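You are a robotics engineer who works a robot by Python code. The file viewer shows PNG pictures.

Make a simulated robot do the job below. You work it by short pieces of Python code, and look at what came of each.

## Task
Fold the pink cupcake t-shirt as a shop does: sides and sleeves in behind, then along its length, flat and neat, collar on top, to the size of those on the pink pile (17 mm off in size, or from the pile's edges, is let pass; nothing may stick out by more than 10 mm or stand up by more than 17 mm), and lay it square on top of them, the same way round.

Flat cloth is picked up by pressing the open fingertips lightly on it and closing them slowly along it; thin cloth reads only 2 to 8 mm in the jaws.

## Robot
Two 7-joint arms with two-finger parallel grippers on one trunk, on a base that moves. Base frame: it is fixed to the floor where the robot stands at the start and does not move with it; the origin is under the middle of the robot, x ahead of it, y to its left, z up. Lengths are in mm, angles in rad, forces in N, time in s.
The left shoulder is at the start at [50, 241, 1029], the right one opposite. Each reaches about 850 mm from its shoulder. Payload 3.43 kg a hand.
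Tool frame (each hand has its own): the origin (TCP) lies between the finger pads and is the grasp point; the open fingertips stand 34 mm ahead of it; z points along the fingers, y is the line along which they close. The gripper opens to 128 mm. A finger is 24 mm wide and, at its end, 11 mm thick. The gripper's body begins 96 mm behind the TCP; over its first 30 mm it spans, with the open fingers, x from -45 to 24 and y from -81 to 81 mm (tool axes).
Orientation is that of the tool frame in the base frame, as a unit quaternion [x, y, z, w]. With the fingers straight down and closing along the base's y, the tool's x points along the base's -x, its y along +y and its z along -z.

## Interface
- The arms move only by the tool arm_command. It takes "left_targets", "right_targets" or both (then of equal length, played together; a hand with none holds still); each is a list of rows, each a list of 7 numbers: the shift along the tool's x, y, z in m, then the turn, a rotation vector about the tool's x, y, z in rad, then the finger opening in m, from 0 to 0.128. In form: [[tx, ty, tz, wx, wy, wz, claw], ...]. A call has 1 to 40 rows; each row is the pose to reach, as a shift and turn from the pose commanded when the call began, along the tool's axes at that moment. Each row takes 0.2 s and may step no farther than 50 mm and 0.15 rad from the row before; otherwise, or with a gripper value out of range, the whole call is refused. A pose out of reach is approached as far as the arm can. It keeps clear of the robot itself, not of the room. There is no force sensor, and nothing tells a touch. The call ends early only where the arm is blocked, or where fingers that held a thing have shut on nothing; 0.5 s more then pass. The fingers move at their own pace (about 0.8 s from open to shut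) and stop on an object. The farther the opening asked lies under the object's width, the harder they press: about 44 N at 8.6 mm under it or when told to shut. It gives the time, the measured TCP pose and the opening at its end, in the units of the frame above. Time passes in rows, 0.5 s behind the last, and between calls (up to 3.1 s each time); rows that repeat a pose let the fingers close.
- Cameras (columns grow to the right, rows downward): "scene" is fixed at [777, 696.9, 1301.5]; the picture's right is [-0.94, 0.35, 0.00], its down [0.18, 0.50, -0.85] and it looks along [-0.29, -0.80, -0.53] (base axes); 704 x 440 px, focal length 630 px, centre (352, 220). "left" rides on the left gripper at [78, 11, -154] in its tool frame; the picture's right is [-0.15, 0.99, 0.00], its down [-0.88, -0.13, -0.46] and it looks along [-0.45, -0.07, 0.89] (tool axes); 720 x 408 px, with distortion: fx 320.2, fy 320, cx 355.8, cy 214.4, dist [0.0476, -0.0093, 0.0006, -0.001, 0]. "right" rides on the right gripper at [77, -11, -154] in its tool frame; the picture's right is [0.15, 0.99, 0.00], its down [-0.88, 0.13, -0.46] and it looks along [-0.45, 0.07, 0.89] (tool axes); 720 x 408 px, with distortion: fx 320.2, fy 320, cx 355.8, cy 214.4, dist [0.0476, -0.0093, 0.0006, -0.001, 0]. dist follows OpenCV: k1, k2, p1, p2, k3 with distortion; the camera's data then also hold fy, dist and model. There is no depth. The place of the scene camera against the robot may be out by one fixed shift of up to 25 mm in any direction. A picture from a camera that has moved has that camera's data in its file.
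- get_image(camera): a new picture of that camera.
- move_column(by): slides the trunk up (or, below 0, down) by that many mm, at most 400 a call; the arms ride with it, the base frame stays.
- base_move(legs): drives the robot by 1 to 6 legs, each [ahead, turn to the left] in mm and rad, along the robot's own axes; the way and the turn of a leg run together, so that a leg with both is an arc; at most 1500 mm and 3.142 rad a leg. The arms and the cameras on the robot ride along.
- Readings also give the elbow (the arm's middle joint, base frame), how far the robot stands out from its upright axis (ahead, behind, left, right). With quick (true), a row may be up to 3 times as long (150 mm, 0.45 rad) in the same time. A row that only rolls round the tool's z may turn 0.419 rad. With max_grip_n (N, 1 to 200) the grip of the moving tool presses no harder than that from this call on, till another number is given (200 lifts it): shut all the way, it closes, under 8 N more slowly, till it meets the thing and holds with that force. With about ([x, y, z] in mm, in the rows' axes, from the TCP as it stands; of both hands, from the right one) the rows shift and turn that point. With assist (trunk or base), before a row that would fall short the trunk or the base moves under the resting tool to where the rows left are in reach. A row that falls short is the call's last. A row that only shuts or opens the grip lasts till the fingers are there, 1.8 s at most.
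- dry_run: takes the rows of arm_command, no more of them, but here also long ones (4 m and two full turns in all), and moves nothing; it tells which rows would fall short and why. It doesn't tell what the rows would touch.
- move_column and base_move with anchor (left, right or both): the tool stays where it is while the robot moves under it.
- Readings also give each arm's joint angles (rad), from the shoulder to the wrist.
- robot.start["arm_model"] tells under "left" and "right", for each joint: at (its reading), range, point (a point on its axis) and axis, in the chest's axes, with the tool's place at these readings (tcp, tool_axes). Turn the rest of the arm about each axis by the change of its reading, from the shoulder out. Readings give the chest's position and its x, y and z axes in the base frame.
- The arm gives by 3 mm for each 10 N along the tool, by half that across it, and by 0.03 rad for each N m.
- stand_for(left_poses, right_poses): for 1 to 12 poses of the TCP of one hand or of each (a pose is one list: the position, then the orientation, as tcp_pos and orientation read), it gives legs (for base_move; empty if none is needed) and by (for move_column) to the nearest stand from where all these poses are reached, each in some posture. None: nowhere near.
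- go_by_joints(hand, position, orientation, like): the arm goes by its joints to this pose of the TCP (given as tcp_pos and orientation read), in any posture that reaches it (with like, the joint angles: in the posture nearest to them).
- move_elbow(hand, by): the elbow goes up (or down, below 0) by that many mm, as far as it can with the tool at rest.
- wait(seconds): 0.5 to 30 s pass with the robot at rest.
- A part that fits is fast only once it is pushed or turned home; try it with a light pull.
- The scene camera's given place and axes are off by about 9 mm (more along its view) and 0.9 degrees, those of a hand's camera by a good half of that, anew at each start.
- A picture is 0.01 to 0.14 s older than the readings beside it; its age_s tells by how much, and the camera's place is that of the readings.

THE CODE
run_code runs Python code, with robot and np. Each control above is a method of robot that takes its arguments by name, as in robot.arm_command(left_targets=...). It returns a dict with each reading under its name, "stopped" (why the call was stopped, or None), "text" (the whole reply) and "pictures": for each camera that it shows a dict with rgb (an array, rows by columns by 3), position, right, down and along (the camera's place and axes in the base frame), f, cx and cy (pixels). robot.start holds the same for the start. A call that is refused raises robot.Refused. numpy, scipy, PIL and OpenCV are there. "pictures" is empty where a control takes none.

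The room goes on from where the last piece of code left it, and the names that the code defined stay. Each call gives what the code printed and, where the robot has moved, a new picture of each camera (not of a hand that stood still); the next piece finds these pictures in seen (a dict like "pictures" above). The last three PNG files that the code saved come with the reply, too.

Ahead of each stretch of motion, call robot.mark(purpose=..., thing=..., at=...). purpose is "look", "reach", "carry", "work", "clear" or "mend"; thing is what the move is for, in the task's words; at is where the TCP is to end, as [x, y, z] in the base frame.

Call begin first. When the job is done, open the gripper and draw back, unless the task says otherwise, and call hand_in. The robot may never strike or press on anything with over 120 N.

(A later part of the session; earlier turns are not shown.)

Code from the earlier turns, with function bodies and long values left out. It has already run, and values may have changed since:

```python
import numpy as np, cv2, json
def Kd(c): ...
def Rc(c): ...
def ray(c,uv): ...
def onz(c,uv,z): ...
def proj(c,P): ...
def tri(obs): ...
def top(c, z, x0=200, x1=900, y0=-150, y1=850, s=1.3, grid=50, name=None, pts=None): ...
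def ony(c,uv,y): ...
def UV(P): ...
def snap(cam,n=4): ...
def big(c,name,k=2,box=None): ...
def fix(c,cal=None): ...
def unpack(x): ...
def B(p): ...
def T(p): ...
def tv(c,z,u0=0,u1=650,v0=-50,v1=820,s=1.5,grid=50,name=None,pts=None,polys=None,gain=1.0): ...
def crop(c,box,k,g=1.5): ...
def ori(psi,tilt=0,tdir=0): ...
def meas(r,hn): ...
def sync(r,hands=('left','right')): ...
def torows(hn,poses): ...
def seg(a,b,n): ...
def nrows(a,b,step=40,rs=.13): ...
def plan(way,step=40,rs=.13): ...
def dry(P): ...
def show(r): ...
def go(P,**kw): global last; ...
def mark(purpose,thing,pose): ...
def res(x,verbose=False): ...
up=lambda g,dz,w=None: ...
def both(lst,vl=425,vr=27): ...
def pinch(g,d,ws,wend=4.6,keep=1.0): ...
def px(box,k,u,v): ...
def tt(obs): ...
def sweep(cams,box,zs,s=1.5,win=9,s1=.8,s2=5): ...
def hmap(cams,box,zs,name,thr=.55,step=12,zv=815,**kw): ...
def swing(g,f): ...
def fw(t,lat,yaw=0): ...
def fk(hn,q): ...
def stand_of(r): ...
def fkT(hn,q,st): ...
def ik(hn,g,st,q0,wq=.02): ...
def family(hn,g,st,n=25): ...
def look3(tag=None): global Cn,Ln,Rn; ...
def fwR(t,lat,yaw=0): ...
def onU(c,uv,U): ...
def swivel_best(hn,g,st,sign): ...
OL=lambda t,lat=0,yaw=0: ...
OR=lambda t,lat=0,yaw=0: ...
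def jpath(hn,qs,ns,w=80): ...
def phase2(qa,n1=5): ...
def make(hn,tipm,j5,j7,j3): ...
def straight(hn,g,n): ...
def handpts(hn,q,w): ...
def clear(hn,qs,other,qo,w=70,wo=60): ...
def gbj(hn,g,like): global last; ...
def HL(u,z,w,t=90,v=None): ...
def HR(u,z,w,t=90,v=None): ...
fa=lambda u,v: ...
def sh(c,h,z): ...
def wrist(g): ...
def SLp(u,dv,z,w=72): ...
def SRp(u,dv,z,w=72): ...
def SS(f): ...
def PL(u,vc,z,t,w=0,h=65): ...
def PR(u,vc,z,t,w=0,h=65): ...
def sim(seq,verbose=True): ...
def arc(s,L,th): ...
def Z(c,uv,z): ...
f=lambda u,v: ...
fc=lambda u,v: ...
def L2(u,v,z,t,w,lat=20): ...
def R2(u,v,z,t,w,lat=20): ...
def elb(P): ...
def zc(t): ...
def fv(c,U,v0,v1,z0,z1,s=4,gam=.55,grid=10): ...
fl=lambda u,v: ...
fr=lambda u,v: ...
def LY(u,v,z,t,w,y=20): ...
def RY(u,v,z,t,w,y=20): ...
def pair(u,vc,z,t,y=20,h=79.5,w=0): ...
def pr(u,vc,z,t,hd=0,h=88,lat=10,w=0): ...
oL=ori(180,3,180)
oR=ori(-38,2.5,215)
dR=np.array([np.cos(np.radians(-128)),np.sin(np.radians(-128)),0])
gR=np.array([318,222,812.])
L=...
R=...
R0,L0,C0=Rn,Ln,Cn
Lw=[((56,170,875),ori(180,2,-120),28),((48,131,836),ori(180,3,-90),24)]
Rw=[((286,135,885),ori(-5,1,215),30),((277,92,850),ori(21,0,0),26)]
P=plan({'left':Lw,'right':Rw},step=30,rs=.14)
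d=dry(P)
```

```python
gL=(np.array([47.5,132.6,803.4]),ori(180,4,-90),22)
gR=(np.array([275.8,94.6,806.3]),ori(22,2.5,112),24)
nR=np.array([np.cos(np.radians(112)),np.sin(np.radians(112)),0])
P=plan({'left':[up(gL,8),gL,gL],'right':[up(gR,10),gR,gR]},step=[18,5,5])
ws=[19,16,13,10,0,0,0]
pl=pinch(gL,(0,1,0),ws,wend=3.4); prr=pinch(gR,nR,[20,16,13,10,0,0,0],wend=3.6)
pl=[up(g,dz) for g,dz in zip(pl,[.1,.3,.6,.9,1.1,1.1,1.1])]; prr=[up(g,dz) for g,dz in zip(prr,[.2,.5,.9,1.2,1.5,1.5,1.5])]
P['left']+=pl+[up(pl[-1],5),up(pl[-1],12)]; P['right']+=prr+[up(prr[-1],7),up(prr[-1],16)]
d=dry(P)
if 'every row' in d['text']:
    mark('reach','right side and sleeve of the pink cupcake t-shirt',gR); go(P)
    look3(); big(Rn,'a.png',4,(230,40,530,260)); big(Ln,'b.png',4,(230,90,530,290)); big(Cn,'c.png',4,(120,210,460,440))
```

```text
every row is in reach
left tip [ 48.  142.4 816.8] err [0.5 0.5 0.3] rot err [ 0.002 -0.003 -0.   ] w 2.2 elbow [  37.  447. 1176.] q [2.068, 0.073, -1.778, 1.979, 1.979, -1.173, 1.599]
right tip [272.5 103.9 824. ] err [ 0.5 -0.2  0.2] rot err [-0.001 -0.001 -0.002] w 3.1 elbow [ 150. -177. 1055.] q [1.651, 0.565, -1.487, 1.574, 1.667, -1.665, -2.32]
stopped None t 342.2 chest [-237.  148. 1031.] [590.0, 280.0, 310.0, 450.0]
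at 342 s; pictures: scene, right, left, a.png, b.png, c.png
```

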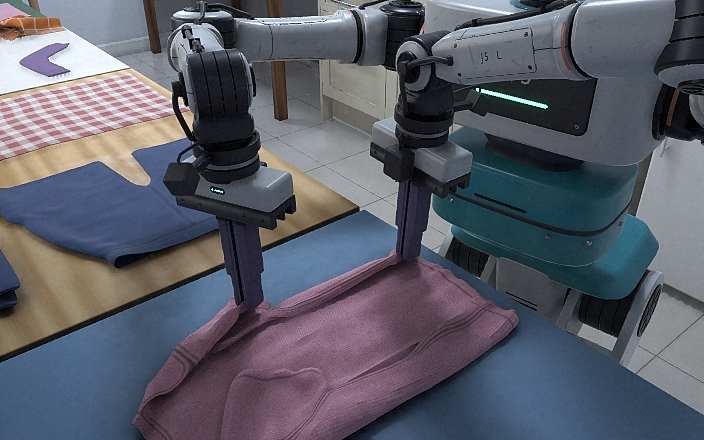

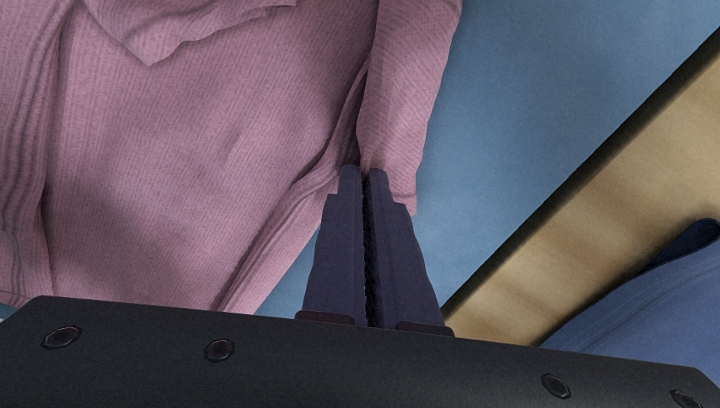

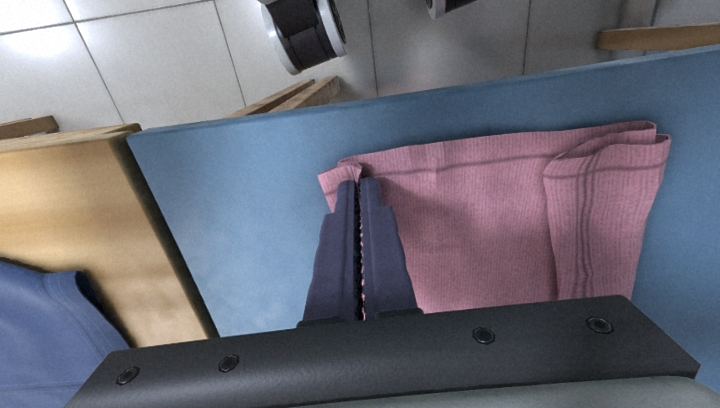

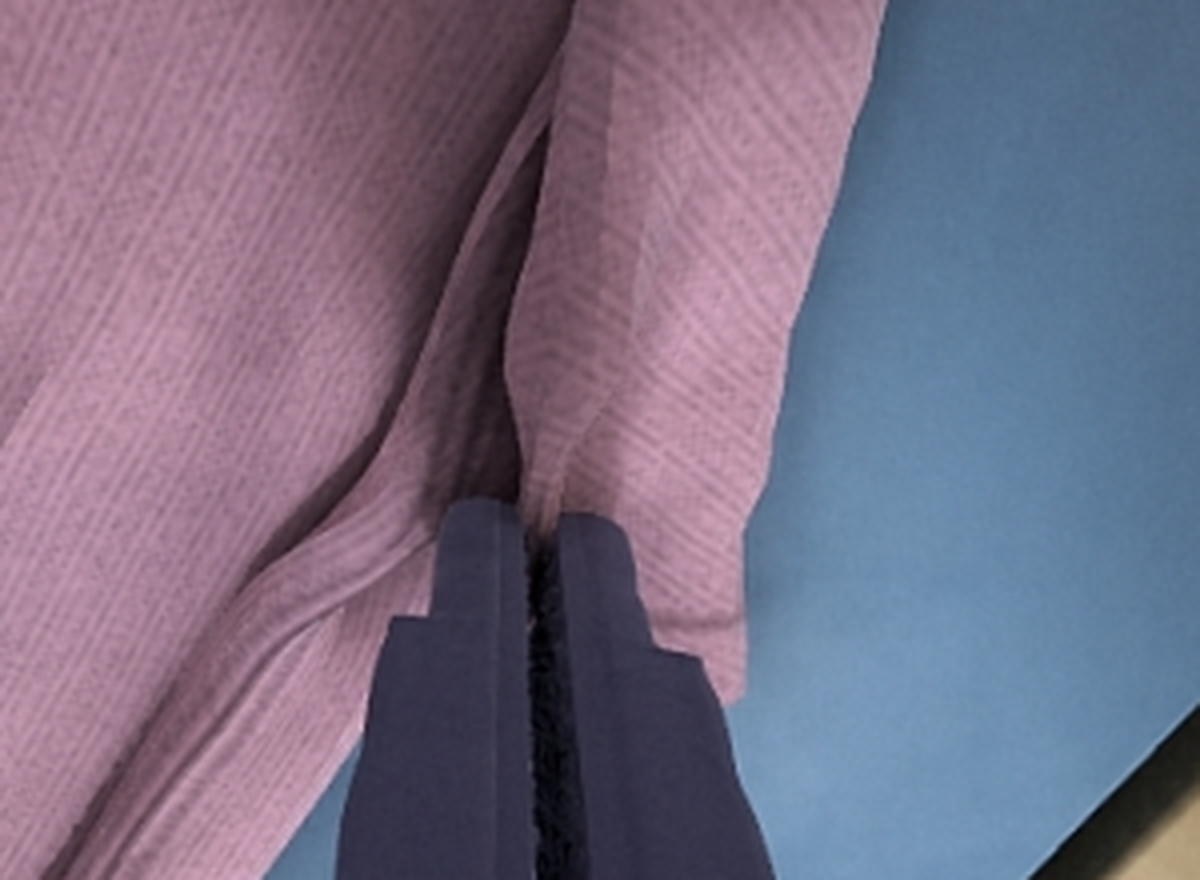

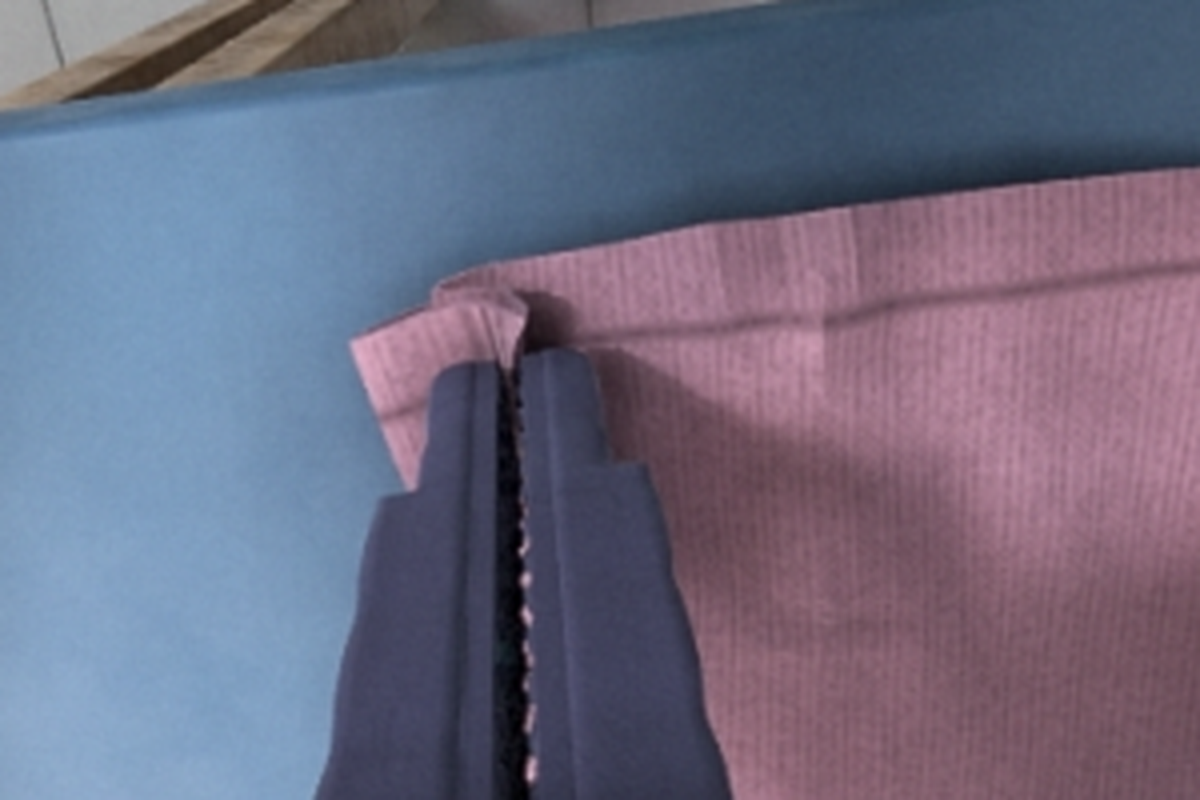

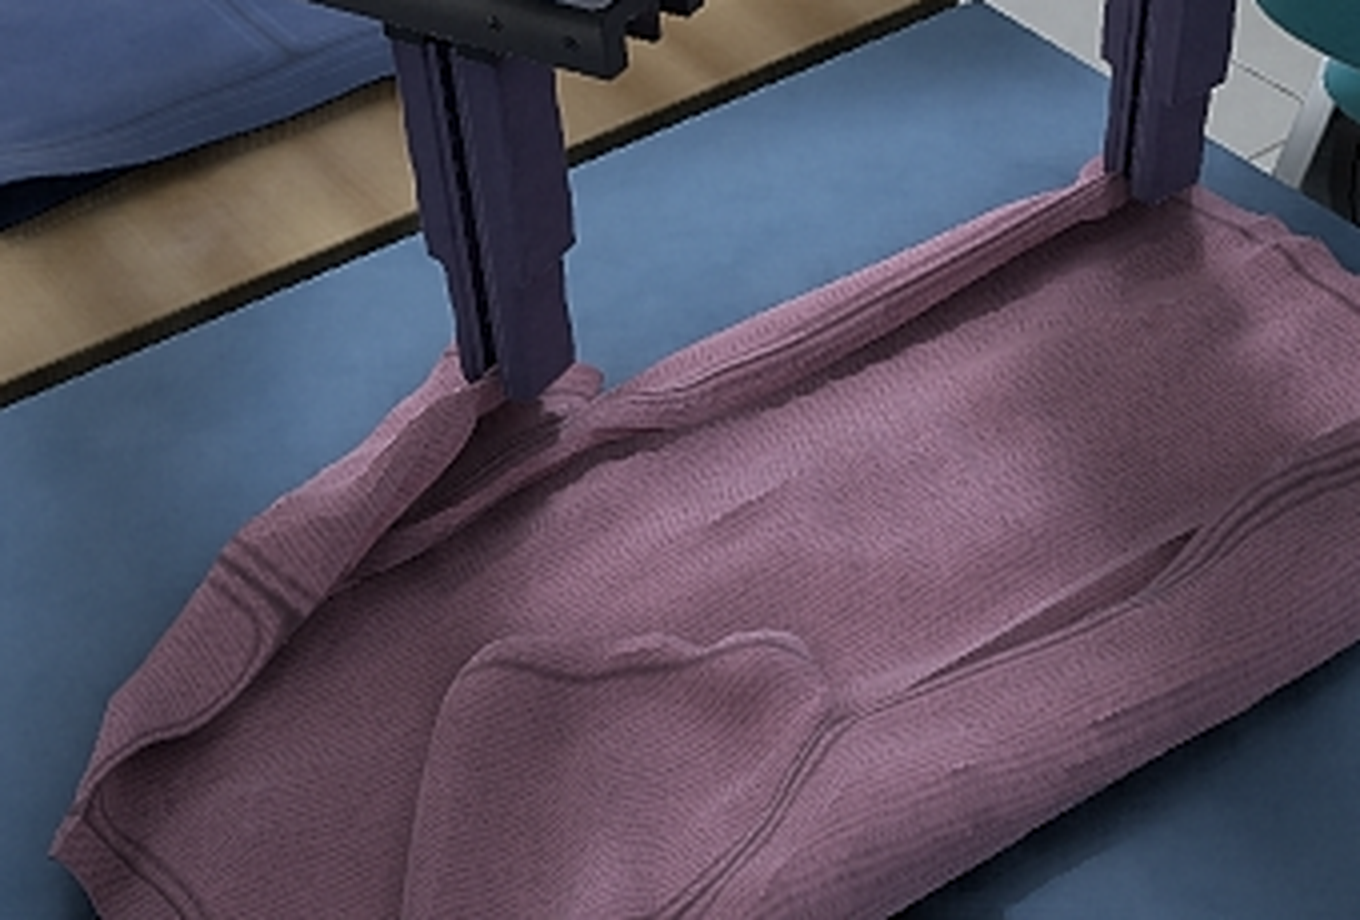

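```python
oL=ori(180,3,-90)
Lw=[((47.5,148,824),oL,0),((47.5,158,830),oL,0),((47.5,178,830),oL,0),((47.5,200,822),oL,0)]
Rw=[((280,135,848),ori(2,2,112),0),((297,175,856),ori(-20,2,90),0),((317,208,852),ori(-38,2,70),0),((330,235,836),ori(-50,2,50),0)]
P=plan({'left':Lw,'right':Rw},step=15)
d=dry(P)
if 'every row' in d['text']:
    mark('work','right side and sleeve of the pink cupcake t-shirt',Rw[-1]); go(P)
    look3(); big(Cn,'c.png',3,(100,200,560,440)); tv(Cn,806,0,500,0,430,s=2.2,grid=50,name='a.png'); tv(Rn,808,150,520,60,380,s=2.8,grid=20,name='b.png')
```

```text
every row is in reach
left tip [ 48.  200.4 822.7] err [0.5 0.4 0.7] rot err [-0.005 -0.    -0.   ] w 2.2 elbow [  19.  503. 1178.] q [2.091, 0.258, -1.806, 2.103, 1.976, -1.197, 1.532]
right tip [331.1 234.4 836.1] err [ 1.1 -0.6  0.1] rot err [-0.005 -0.002  0.   ] w 3.1 elbow [ 158.  -20. 1071.] q [1.698, 0.051, -1.534, 0.908, 1.634, -1.651, -1.223]
stopped None t 345.3 chest [-237.  148. 1031.] [640.0, 280.0, 360.0, 300.0]
at 345 s; pictures: scene, right, left, c.png, a.png, b.png
```

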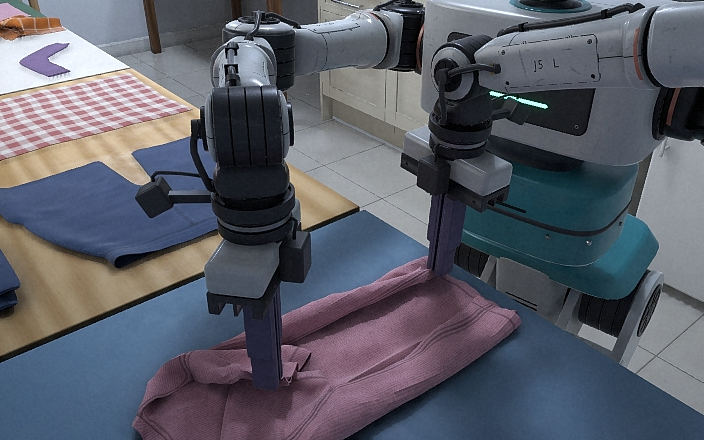

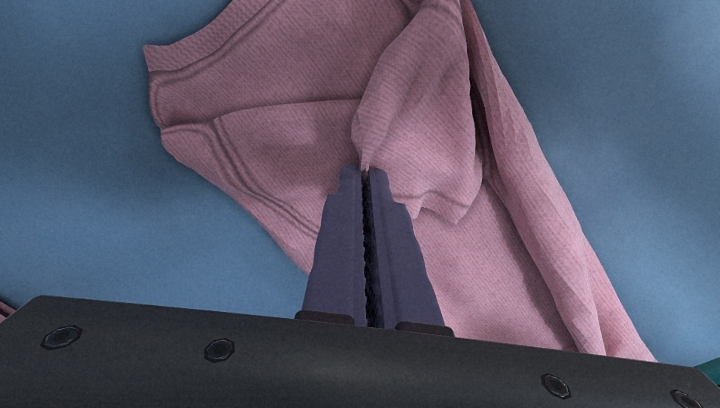

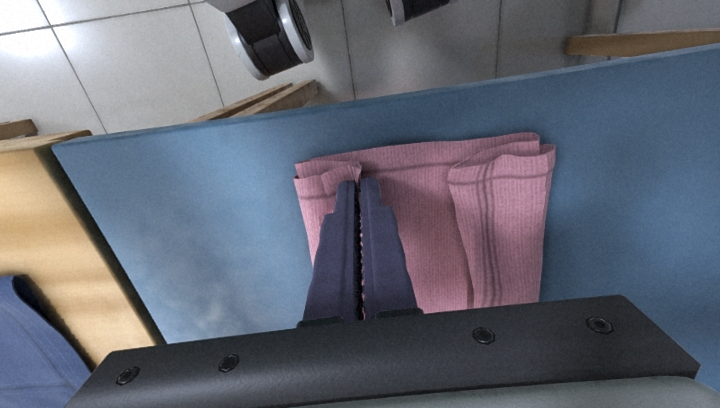

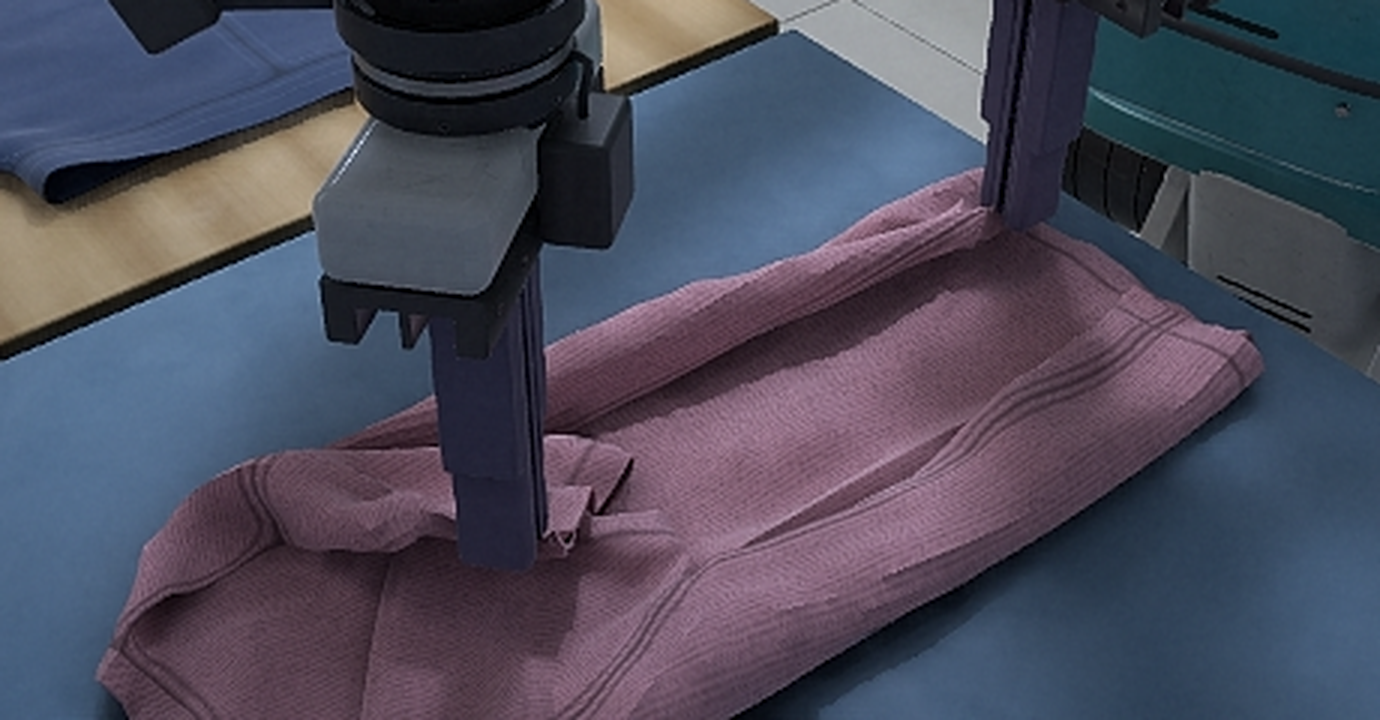

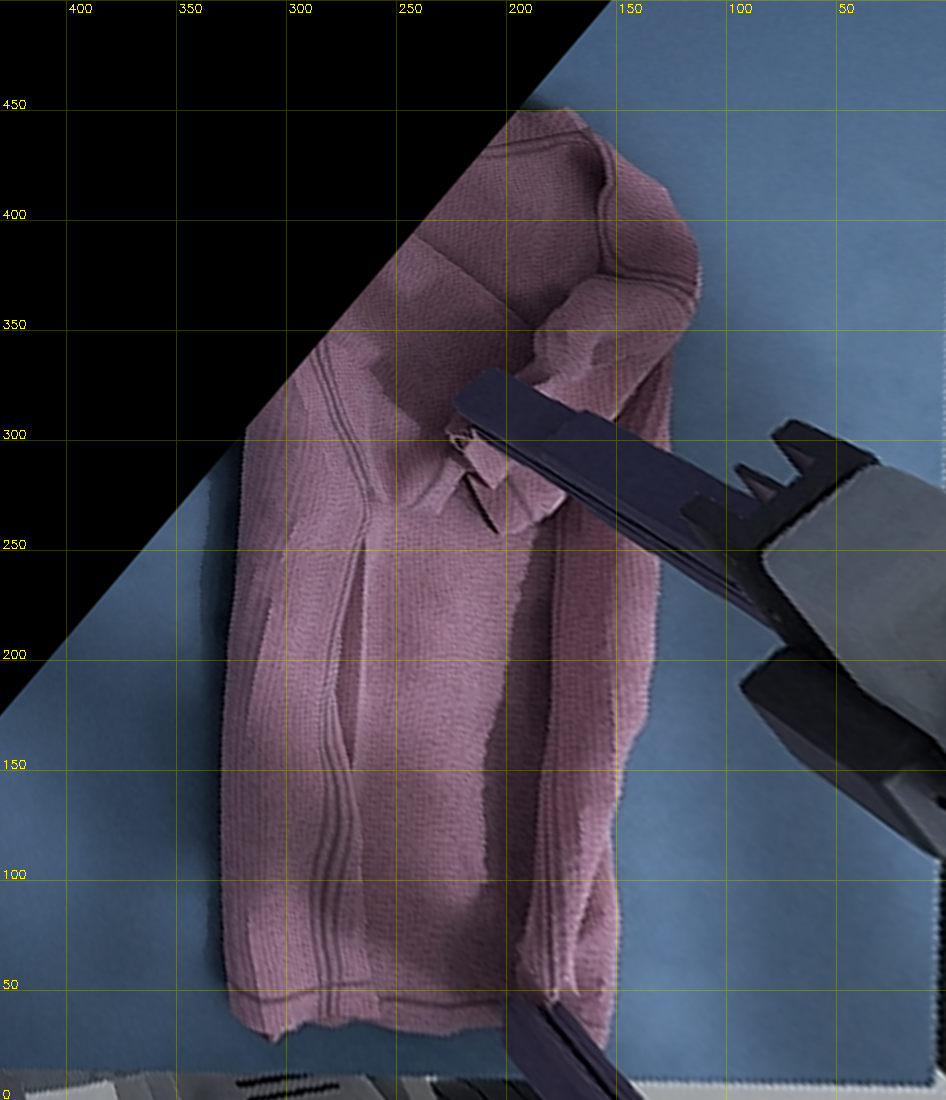

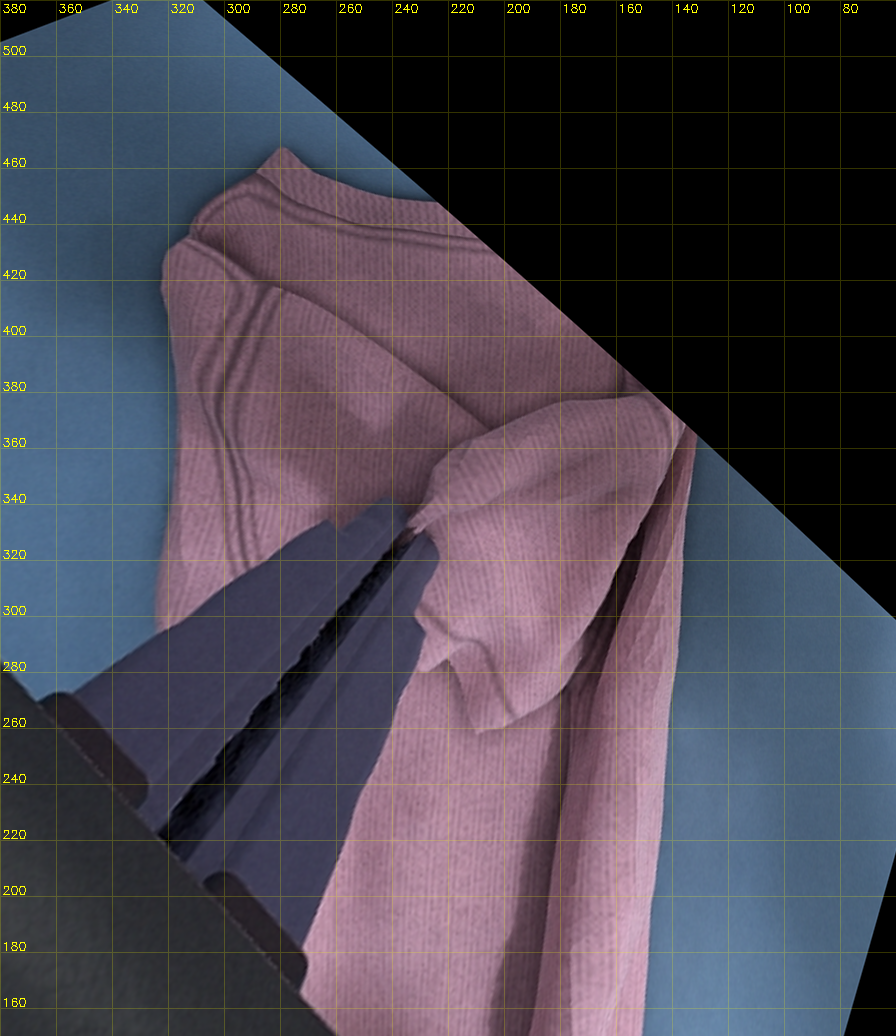

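```python
big(Rn,'a.png',3,(330,0,720,380)); tv(Ln,808,-10,180,100,350,s=4,grid=20,name='b.png'); big(Cn,'c.png',6,(270,240,470,400))
```

```text
at 345 s; pictures: a.png, b.png, c.png
```

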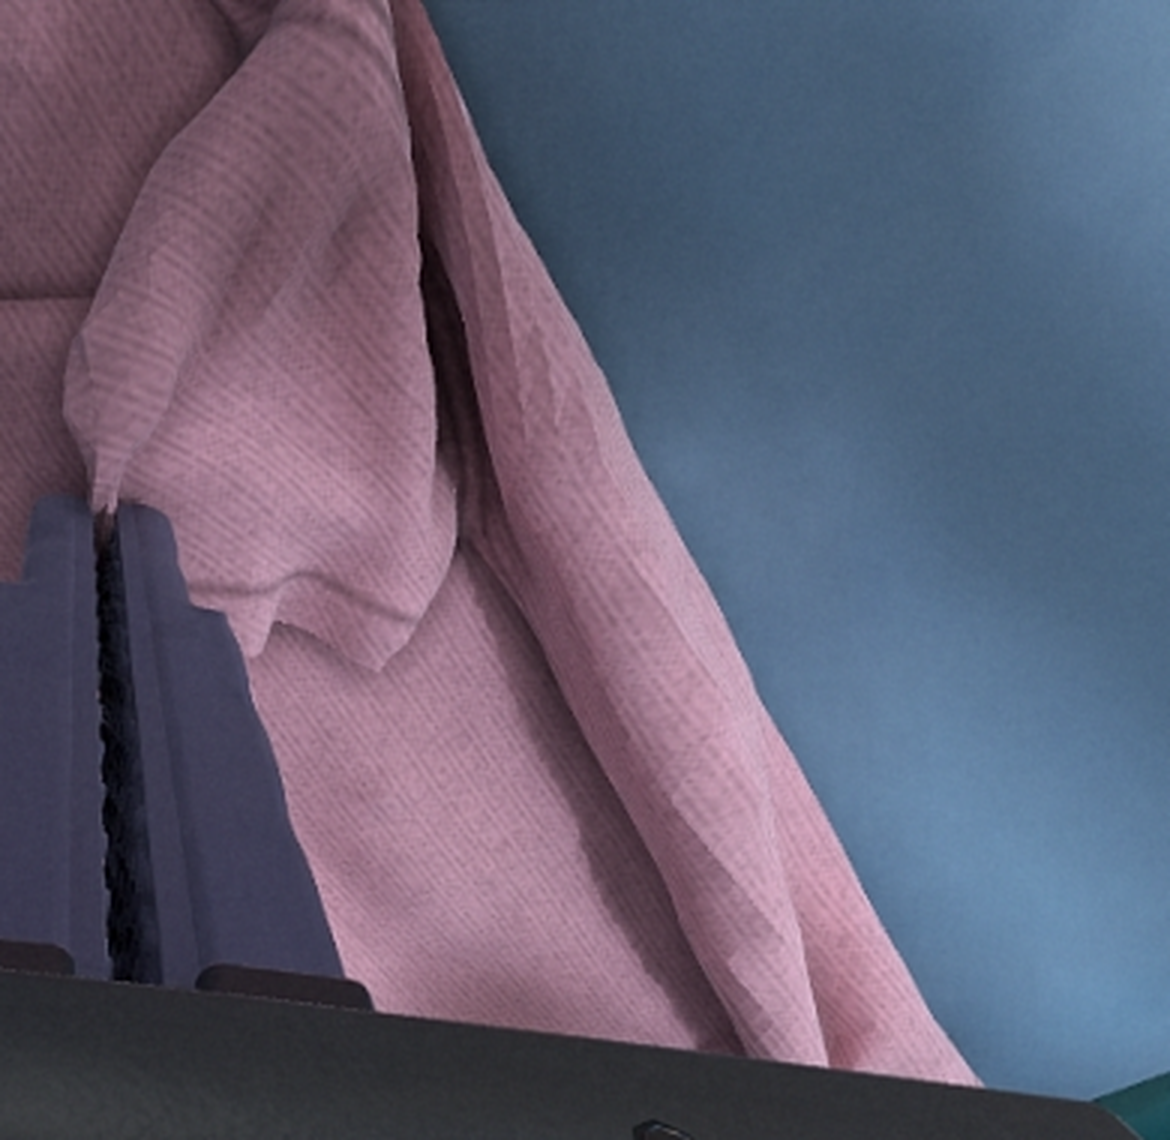

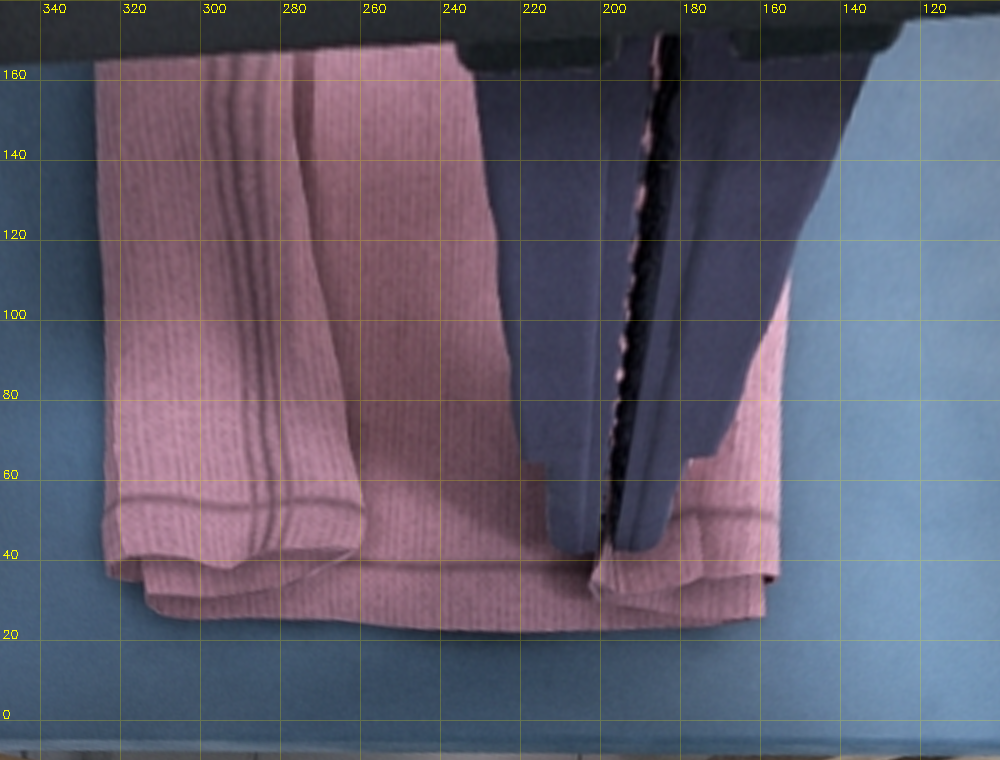

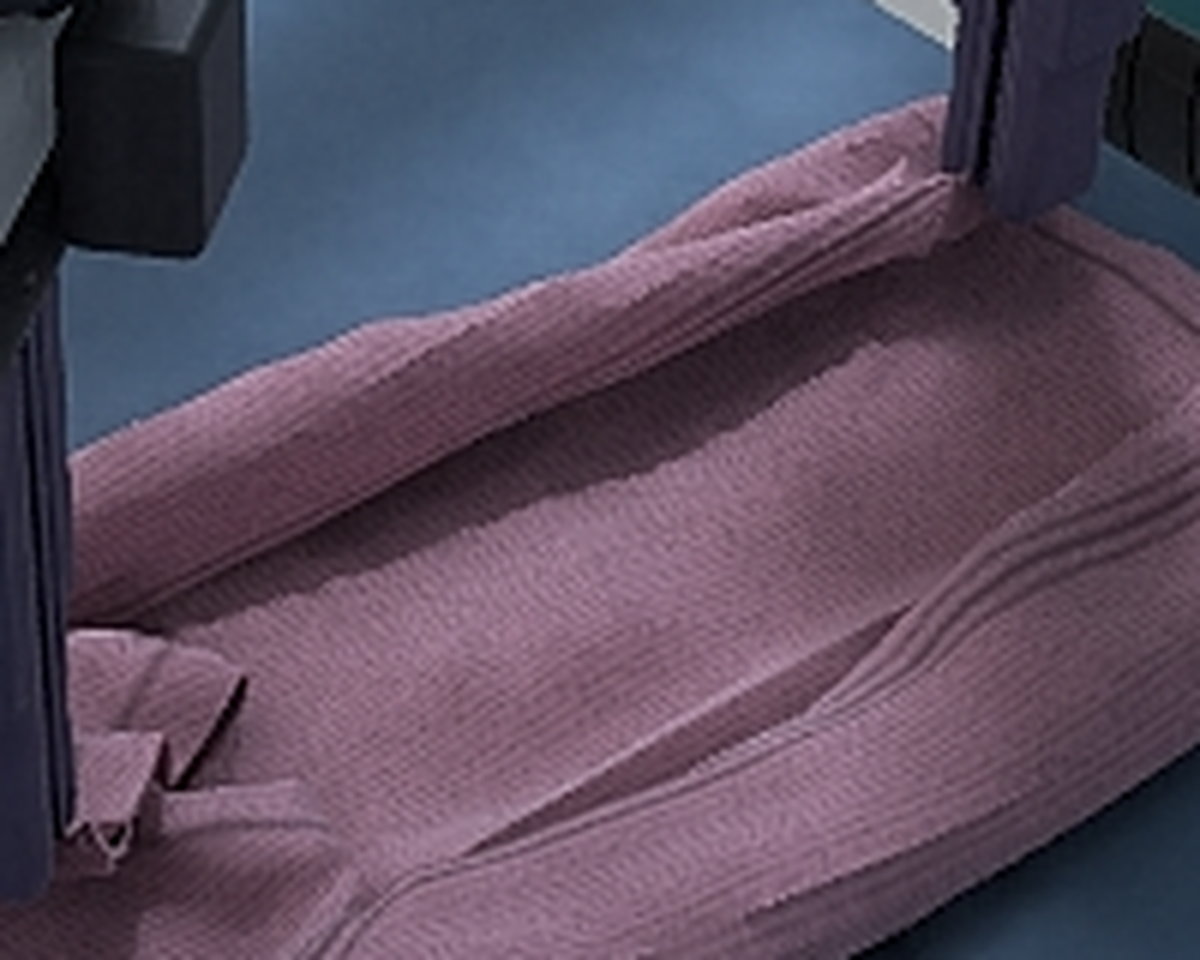

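```python
Lw=[((46,200,820),oL,0),((45,200,817),oL,0)]
Rw=[((336,246,838),ori(-53,2,50),0),((341,256,834),ori(-56,2,50),0)]
P=plan({'left':Lw,'right':Rw},step=7)
d=dry(P)
if 'every row' in d['text']:
    mark('work','right side and sleeve of the pink cupcake t-shirt',Rw[-1]); go(P)
    look3(); big(Cn,'c.png',3,(100,200,560,440)); big(Rn,'a.png',3,(250,0,720,380)); tv(Rn,808,150,520,60,380,s=2.8,grid=20,name='b.png')
```

```text
every row is in reach
left tip [ 46.4 200.1 817.8] err [1.4 0.1 0.8] rot err [-0.005 -0.    -0.   ] w 2.2 elbow [  20.  501. 1177.] q [2.084, 0.253, -1.815, 2.11, 1.963, -1.187, 1.545]
right tip [341.7 255.6 833.5] err [ 0.7 -0.4 -0.5] rot err [-0.001  0.     0.002] w 3.1 elbow [ 150.   15. 1069.] q [1.691, -0.065, -1.534, 0.709, 1.623, -1.648, -1.204]
stopped None t 346.6 chest [-237.  148. 1031.] [660.0, 280.0, 360.0, 300.0]
at 348 s; pictures: scene, right, left, c.png, a.png, b.png
```

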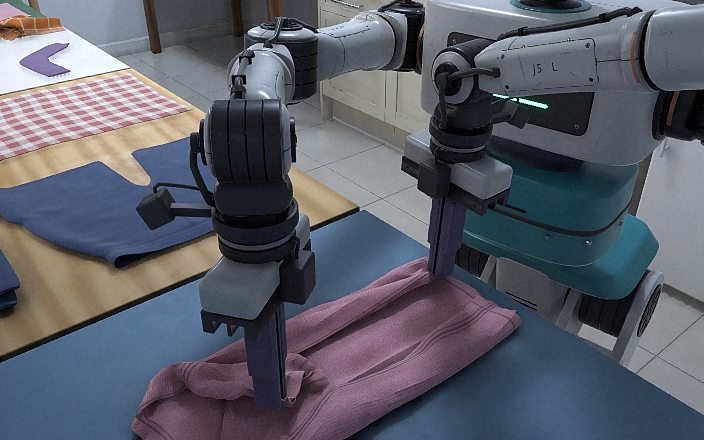

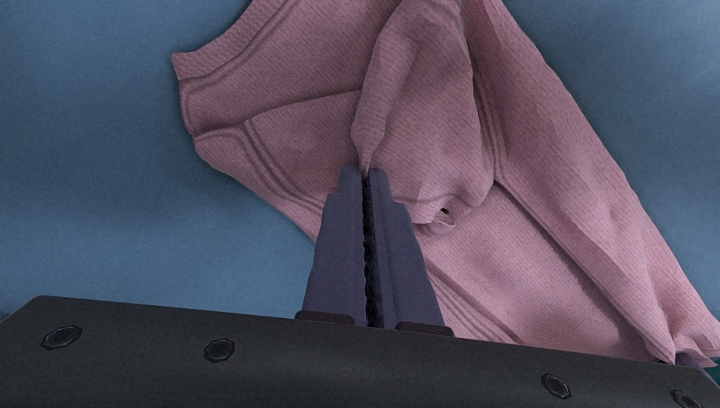

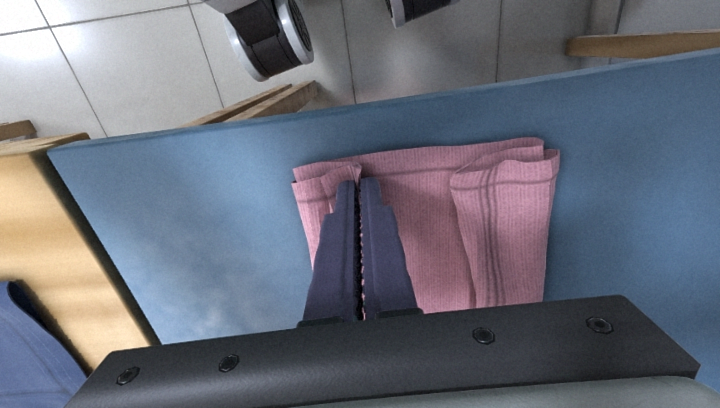

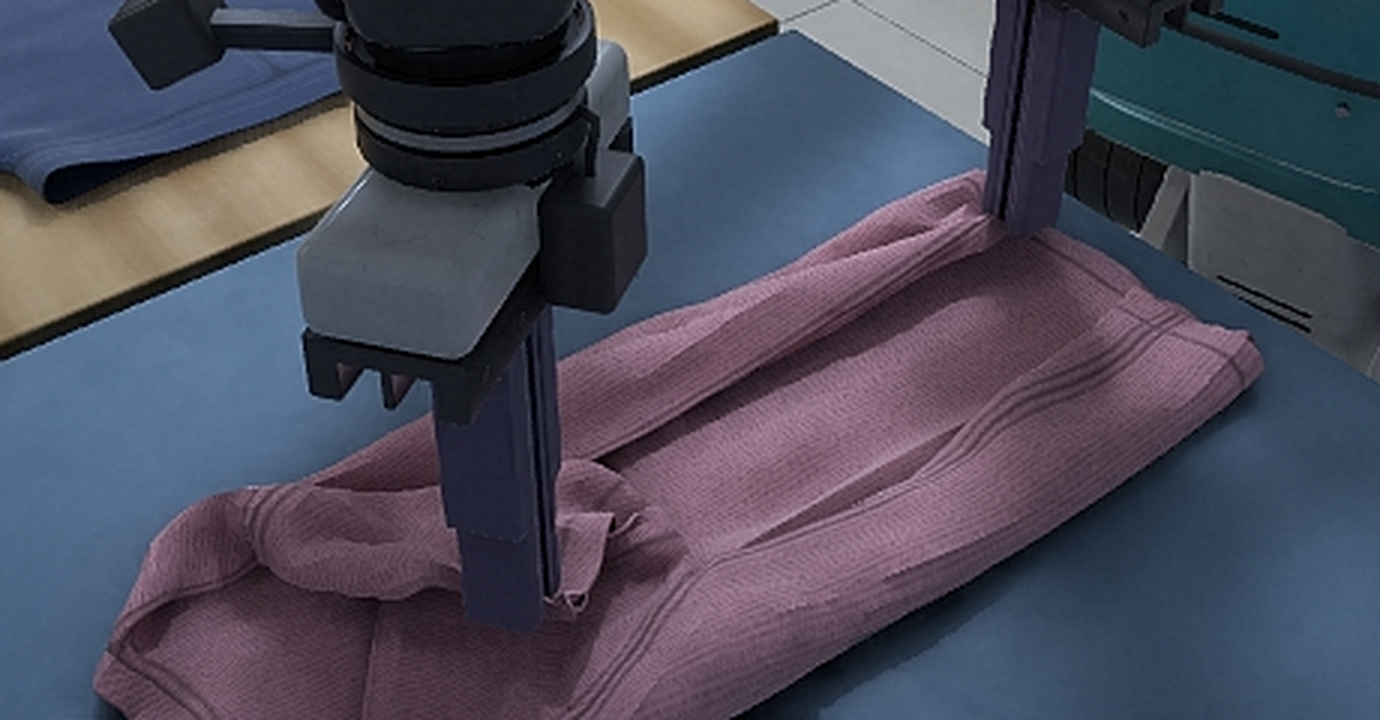

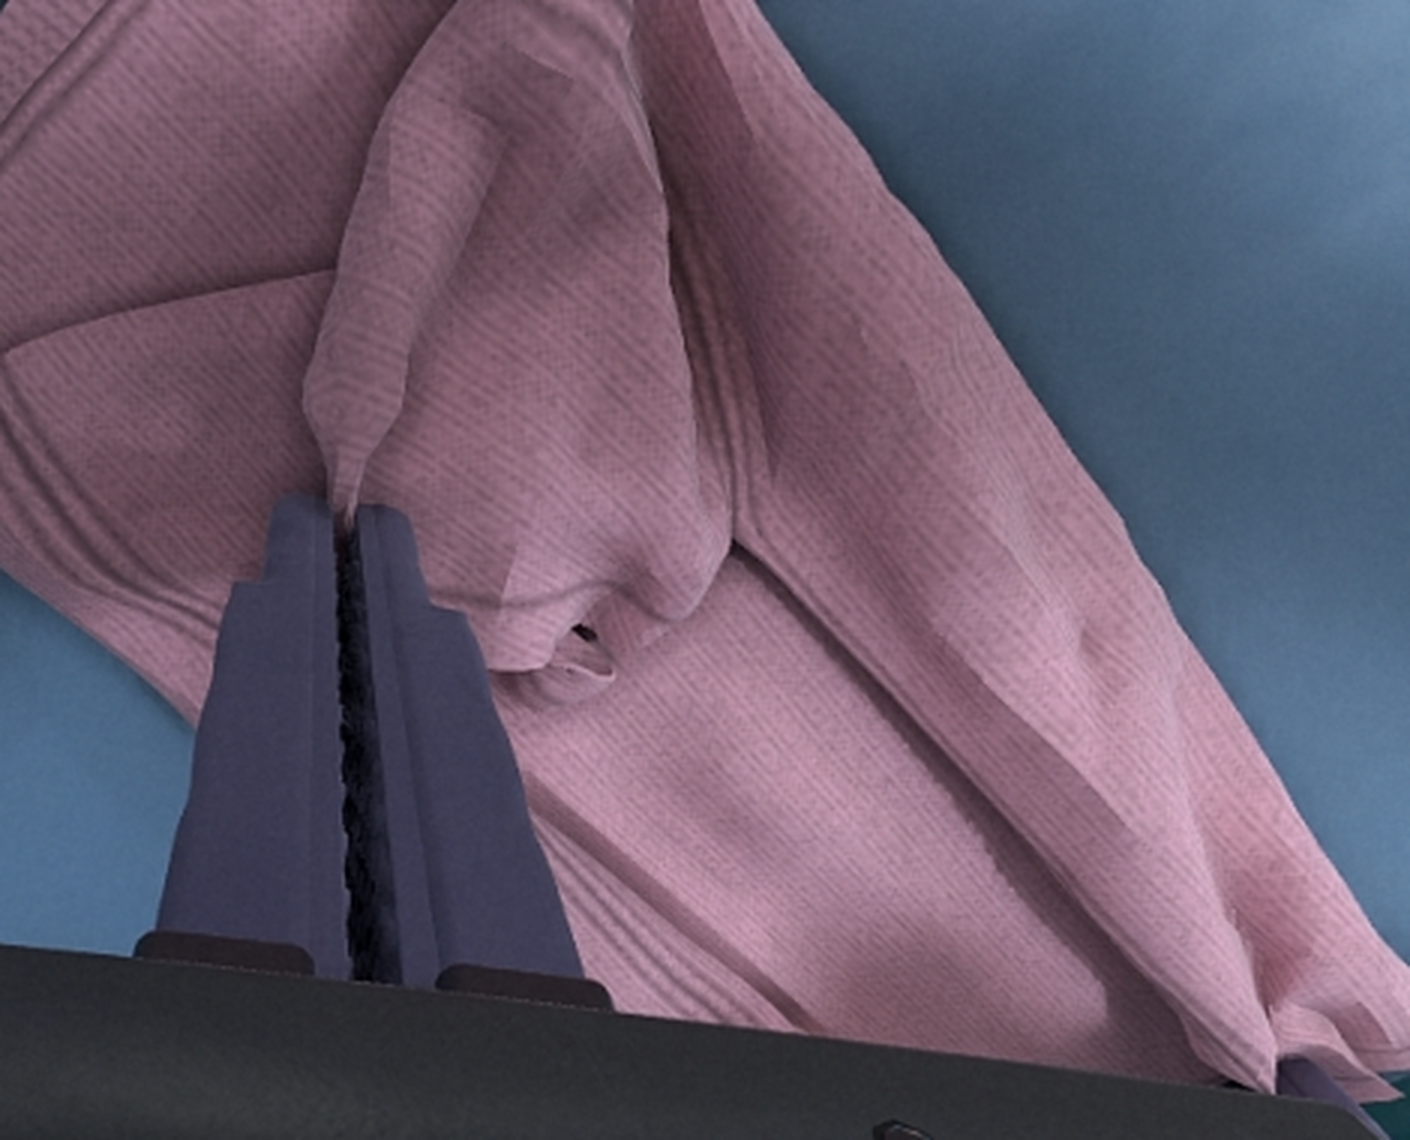

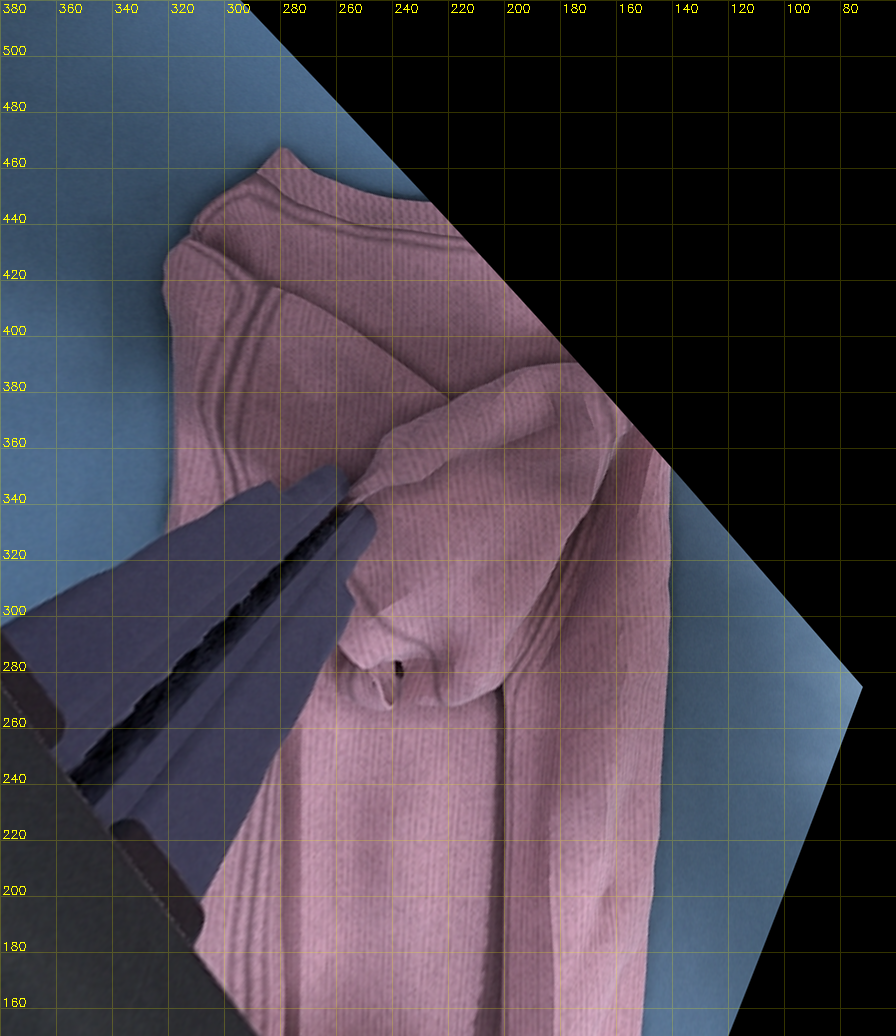

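```python
oR=ori(-56,2,50); dR=np.array([np.cos(np.radians(34)),np.sin(np.radians(34)),0]); gR=np.array([346,265,814.])
L=[((45,200,814),oL,0),((45,200,811),oL,0),((45,200,809),oL,0),((45,200,809),oL,12),((45,205,809),oL,22),((45,209,809.5),oL,28),((45,216,810),oL,30),((45,224,810.5),oL,30),((45,231,811),oL,30),((46,234,816),oL,30),((50,238,835),oL,30),((56,244,862),oL,30),((62,250,890),oL,30)]
R=[((344,261,827),oR,0),((346,265,819),oR,0),(gR,oR,0),(gR,oR,12),(gR+dR*4,oR,22),(gR+dR*8,oR,28),(gR+dR*14,oR,30),(gR+dR*21,oR,30),(gR+dR*27+[0,0,1],oR,30),(gR+dR*29+[0,0,7],oR,30),(gR+dR*28+[0,-4,26],oR,30),(gR+dR*26+[0,-20,52],ori(-50,2,50),30),(gR+dR*22+[0,-45,76],ori(-43,2,50),30)]
P={'left':L,'right':R}
d=dry(P)
if 'every row' in d['text']:
    mark('work','right side and sleeve of the pink cupcake t-shirt',L[2]); go(P)
    look3(); big(Cn,'c.png',3,(100,200,560,440)); tv(Ln,808,-10,260,100,370,s=3.5,grid=20,name='a.png'); tv(Rn,808,100,520,60,380,s=2.6,grid=20,name='b.png')
```

```text
right hand would fall short: row 8, 9, 10, 11, 12 (row 8: the arm is stretched; short by 4.0 mm and 0.0 rad; another posture of the arm reaches the last pose; with assist the robot looks for a place from which the rows are in reach)
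at 348 s; pictures: scene
```

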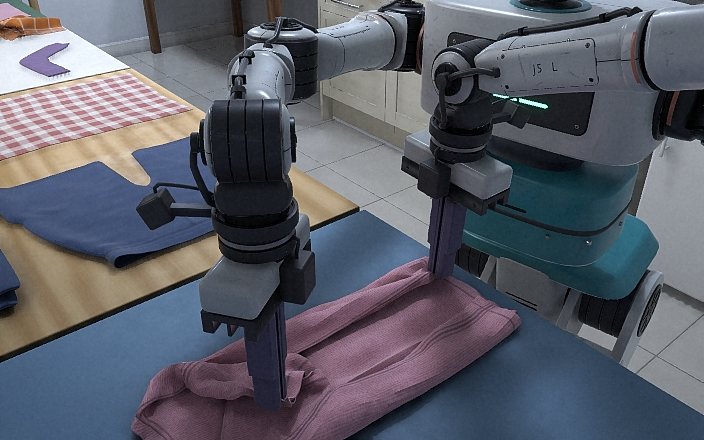

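```python
o=lambda t,p=-56:ori(p,t,38)
R=[((344,261,827),o(3),0),((346,265,819),o(4),0),(gR,o(5),0),(gR,o(5),12),(gR+dR*4,o(5.5),22),(gR+dR*8,o(6),28),(gR+dR*14,o(7),30),(gR+dR*21,o(8),30),(gR+dR*27+[0,0,1],o(9),30),(gR+dR*29+[0,0,7],o(9),30),(gR+dR*28+[0,-4,26],o(9),30),(gR+dR*26+[0,-20,52],o(8,-50),30),(gR+dR*22+[0,-45,76],o(6,-43),30)]
P={'left':L,'right':R}
d=dry(P)
if 'every row' in d['text']:
    mark('work','right side and sleeve of the pink cupcake t-shirt',L[2]); go(P)
    look3(); big(Cn,'c.png',3,(100,200,560,440)); tv(Ln,808,-10,260,100,370,s=3.5,grid=20,name='a.png'); tv(Rn,808,100,520,60,380,s=2.6,grid=20,name='b.png')
```

```text
every row is in reach
left tip [ 62.9 249.8 889.8] err [ 0.9 -0.2 -0.2] rot err [-0.003 -0.003 -0.   ] w 28.2 elbow [ -20.  552. 1194.] q [2.182, 0.449, -1.735, 2.068, 2.121, -1.367, 1.346]
right tip [364.9 232.1 890.1] err [ 0.6 -0.2  0.1] rot err [-0.002  0.005 -0.001] w 29.6 elbow [ 150.   -8. 1098.] q [1.784, 0.009, -1.511, 0.73, 1.646, -1.67, -1.471]
stopped None t 352.0 chest [-237.  148. 1031.] [670.0, 280.0, 420.0, 290.0]
at 352 s; pictures: scene, right, left, c.png, a.png, b.png
```

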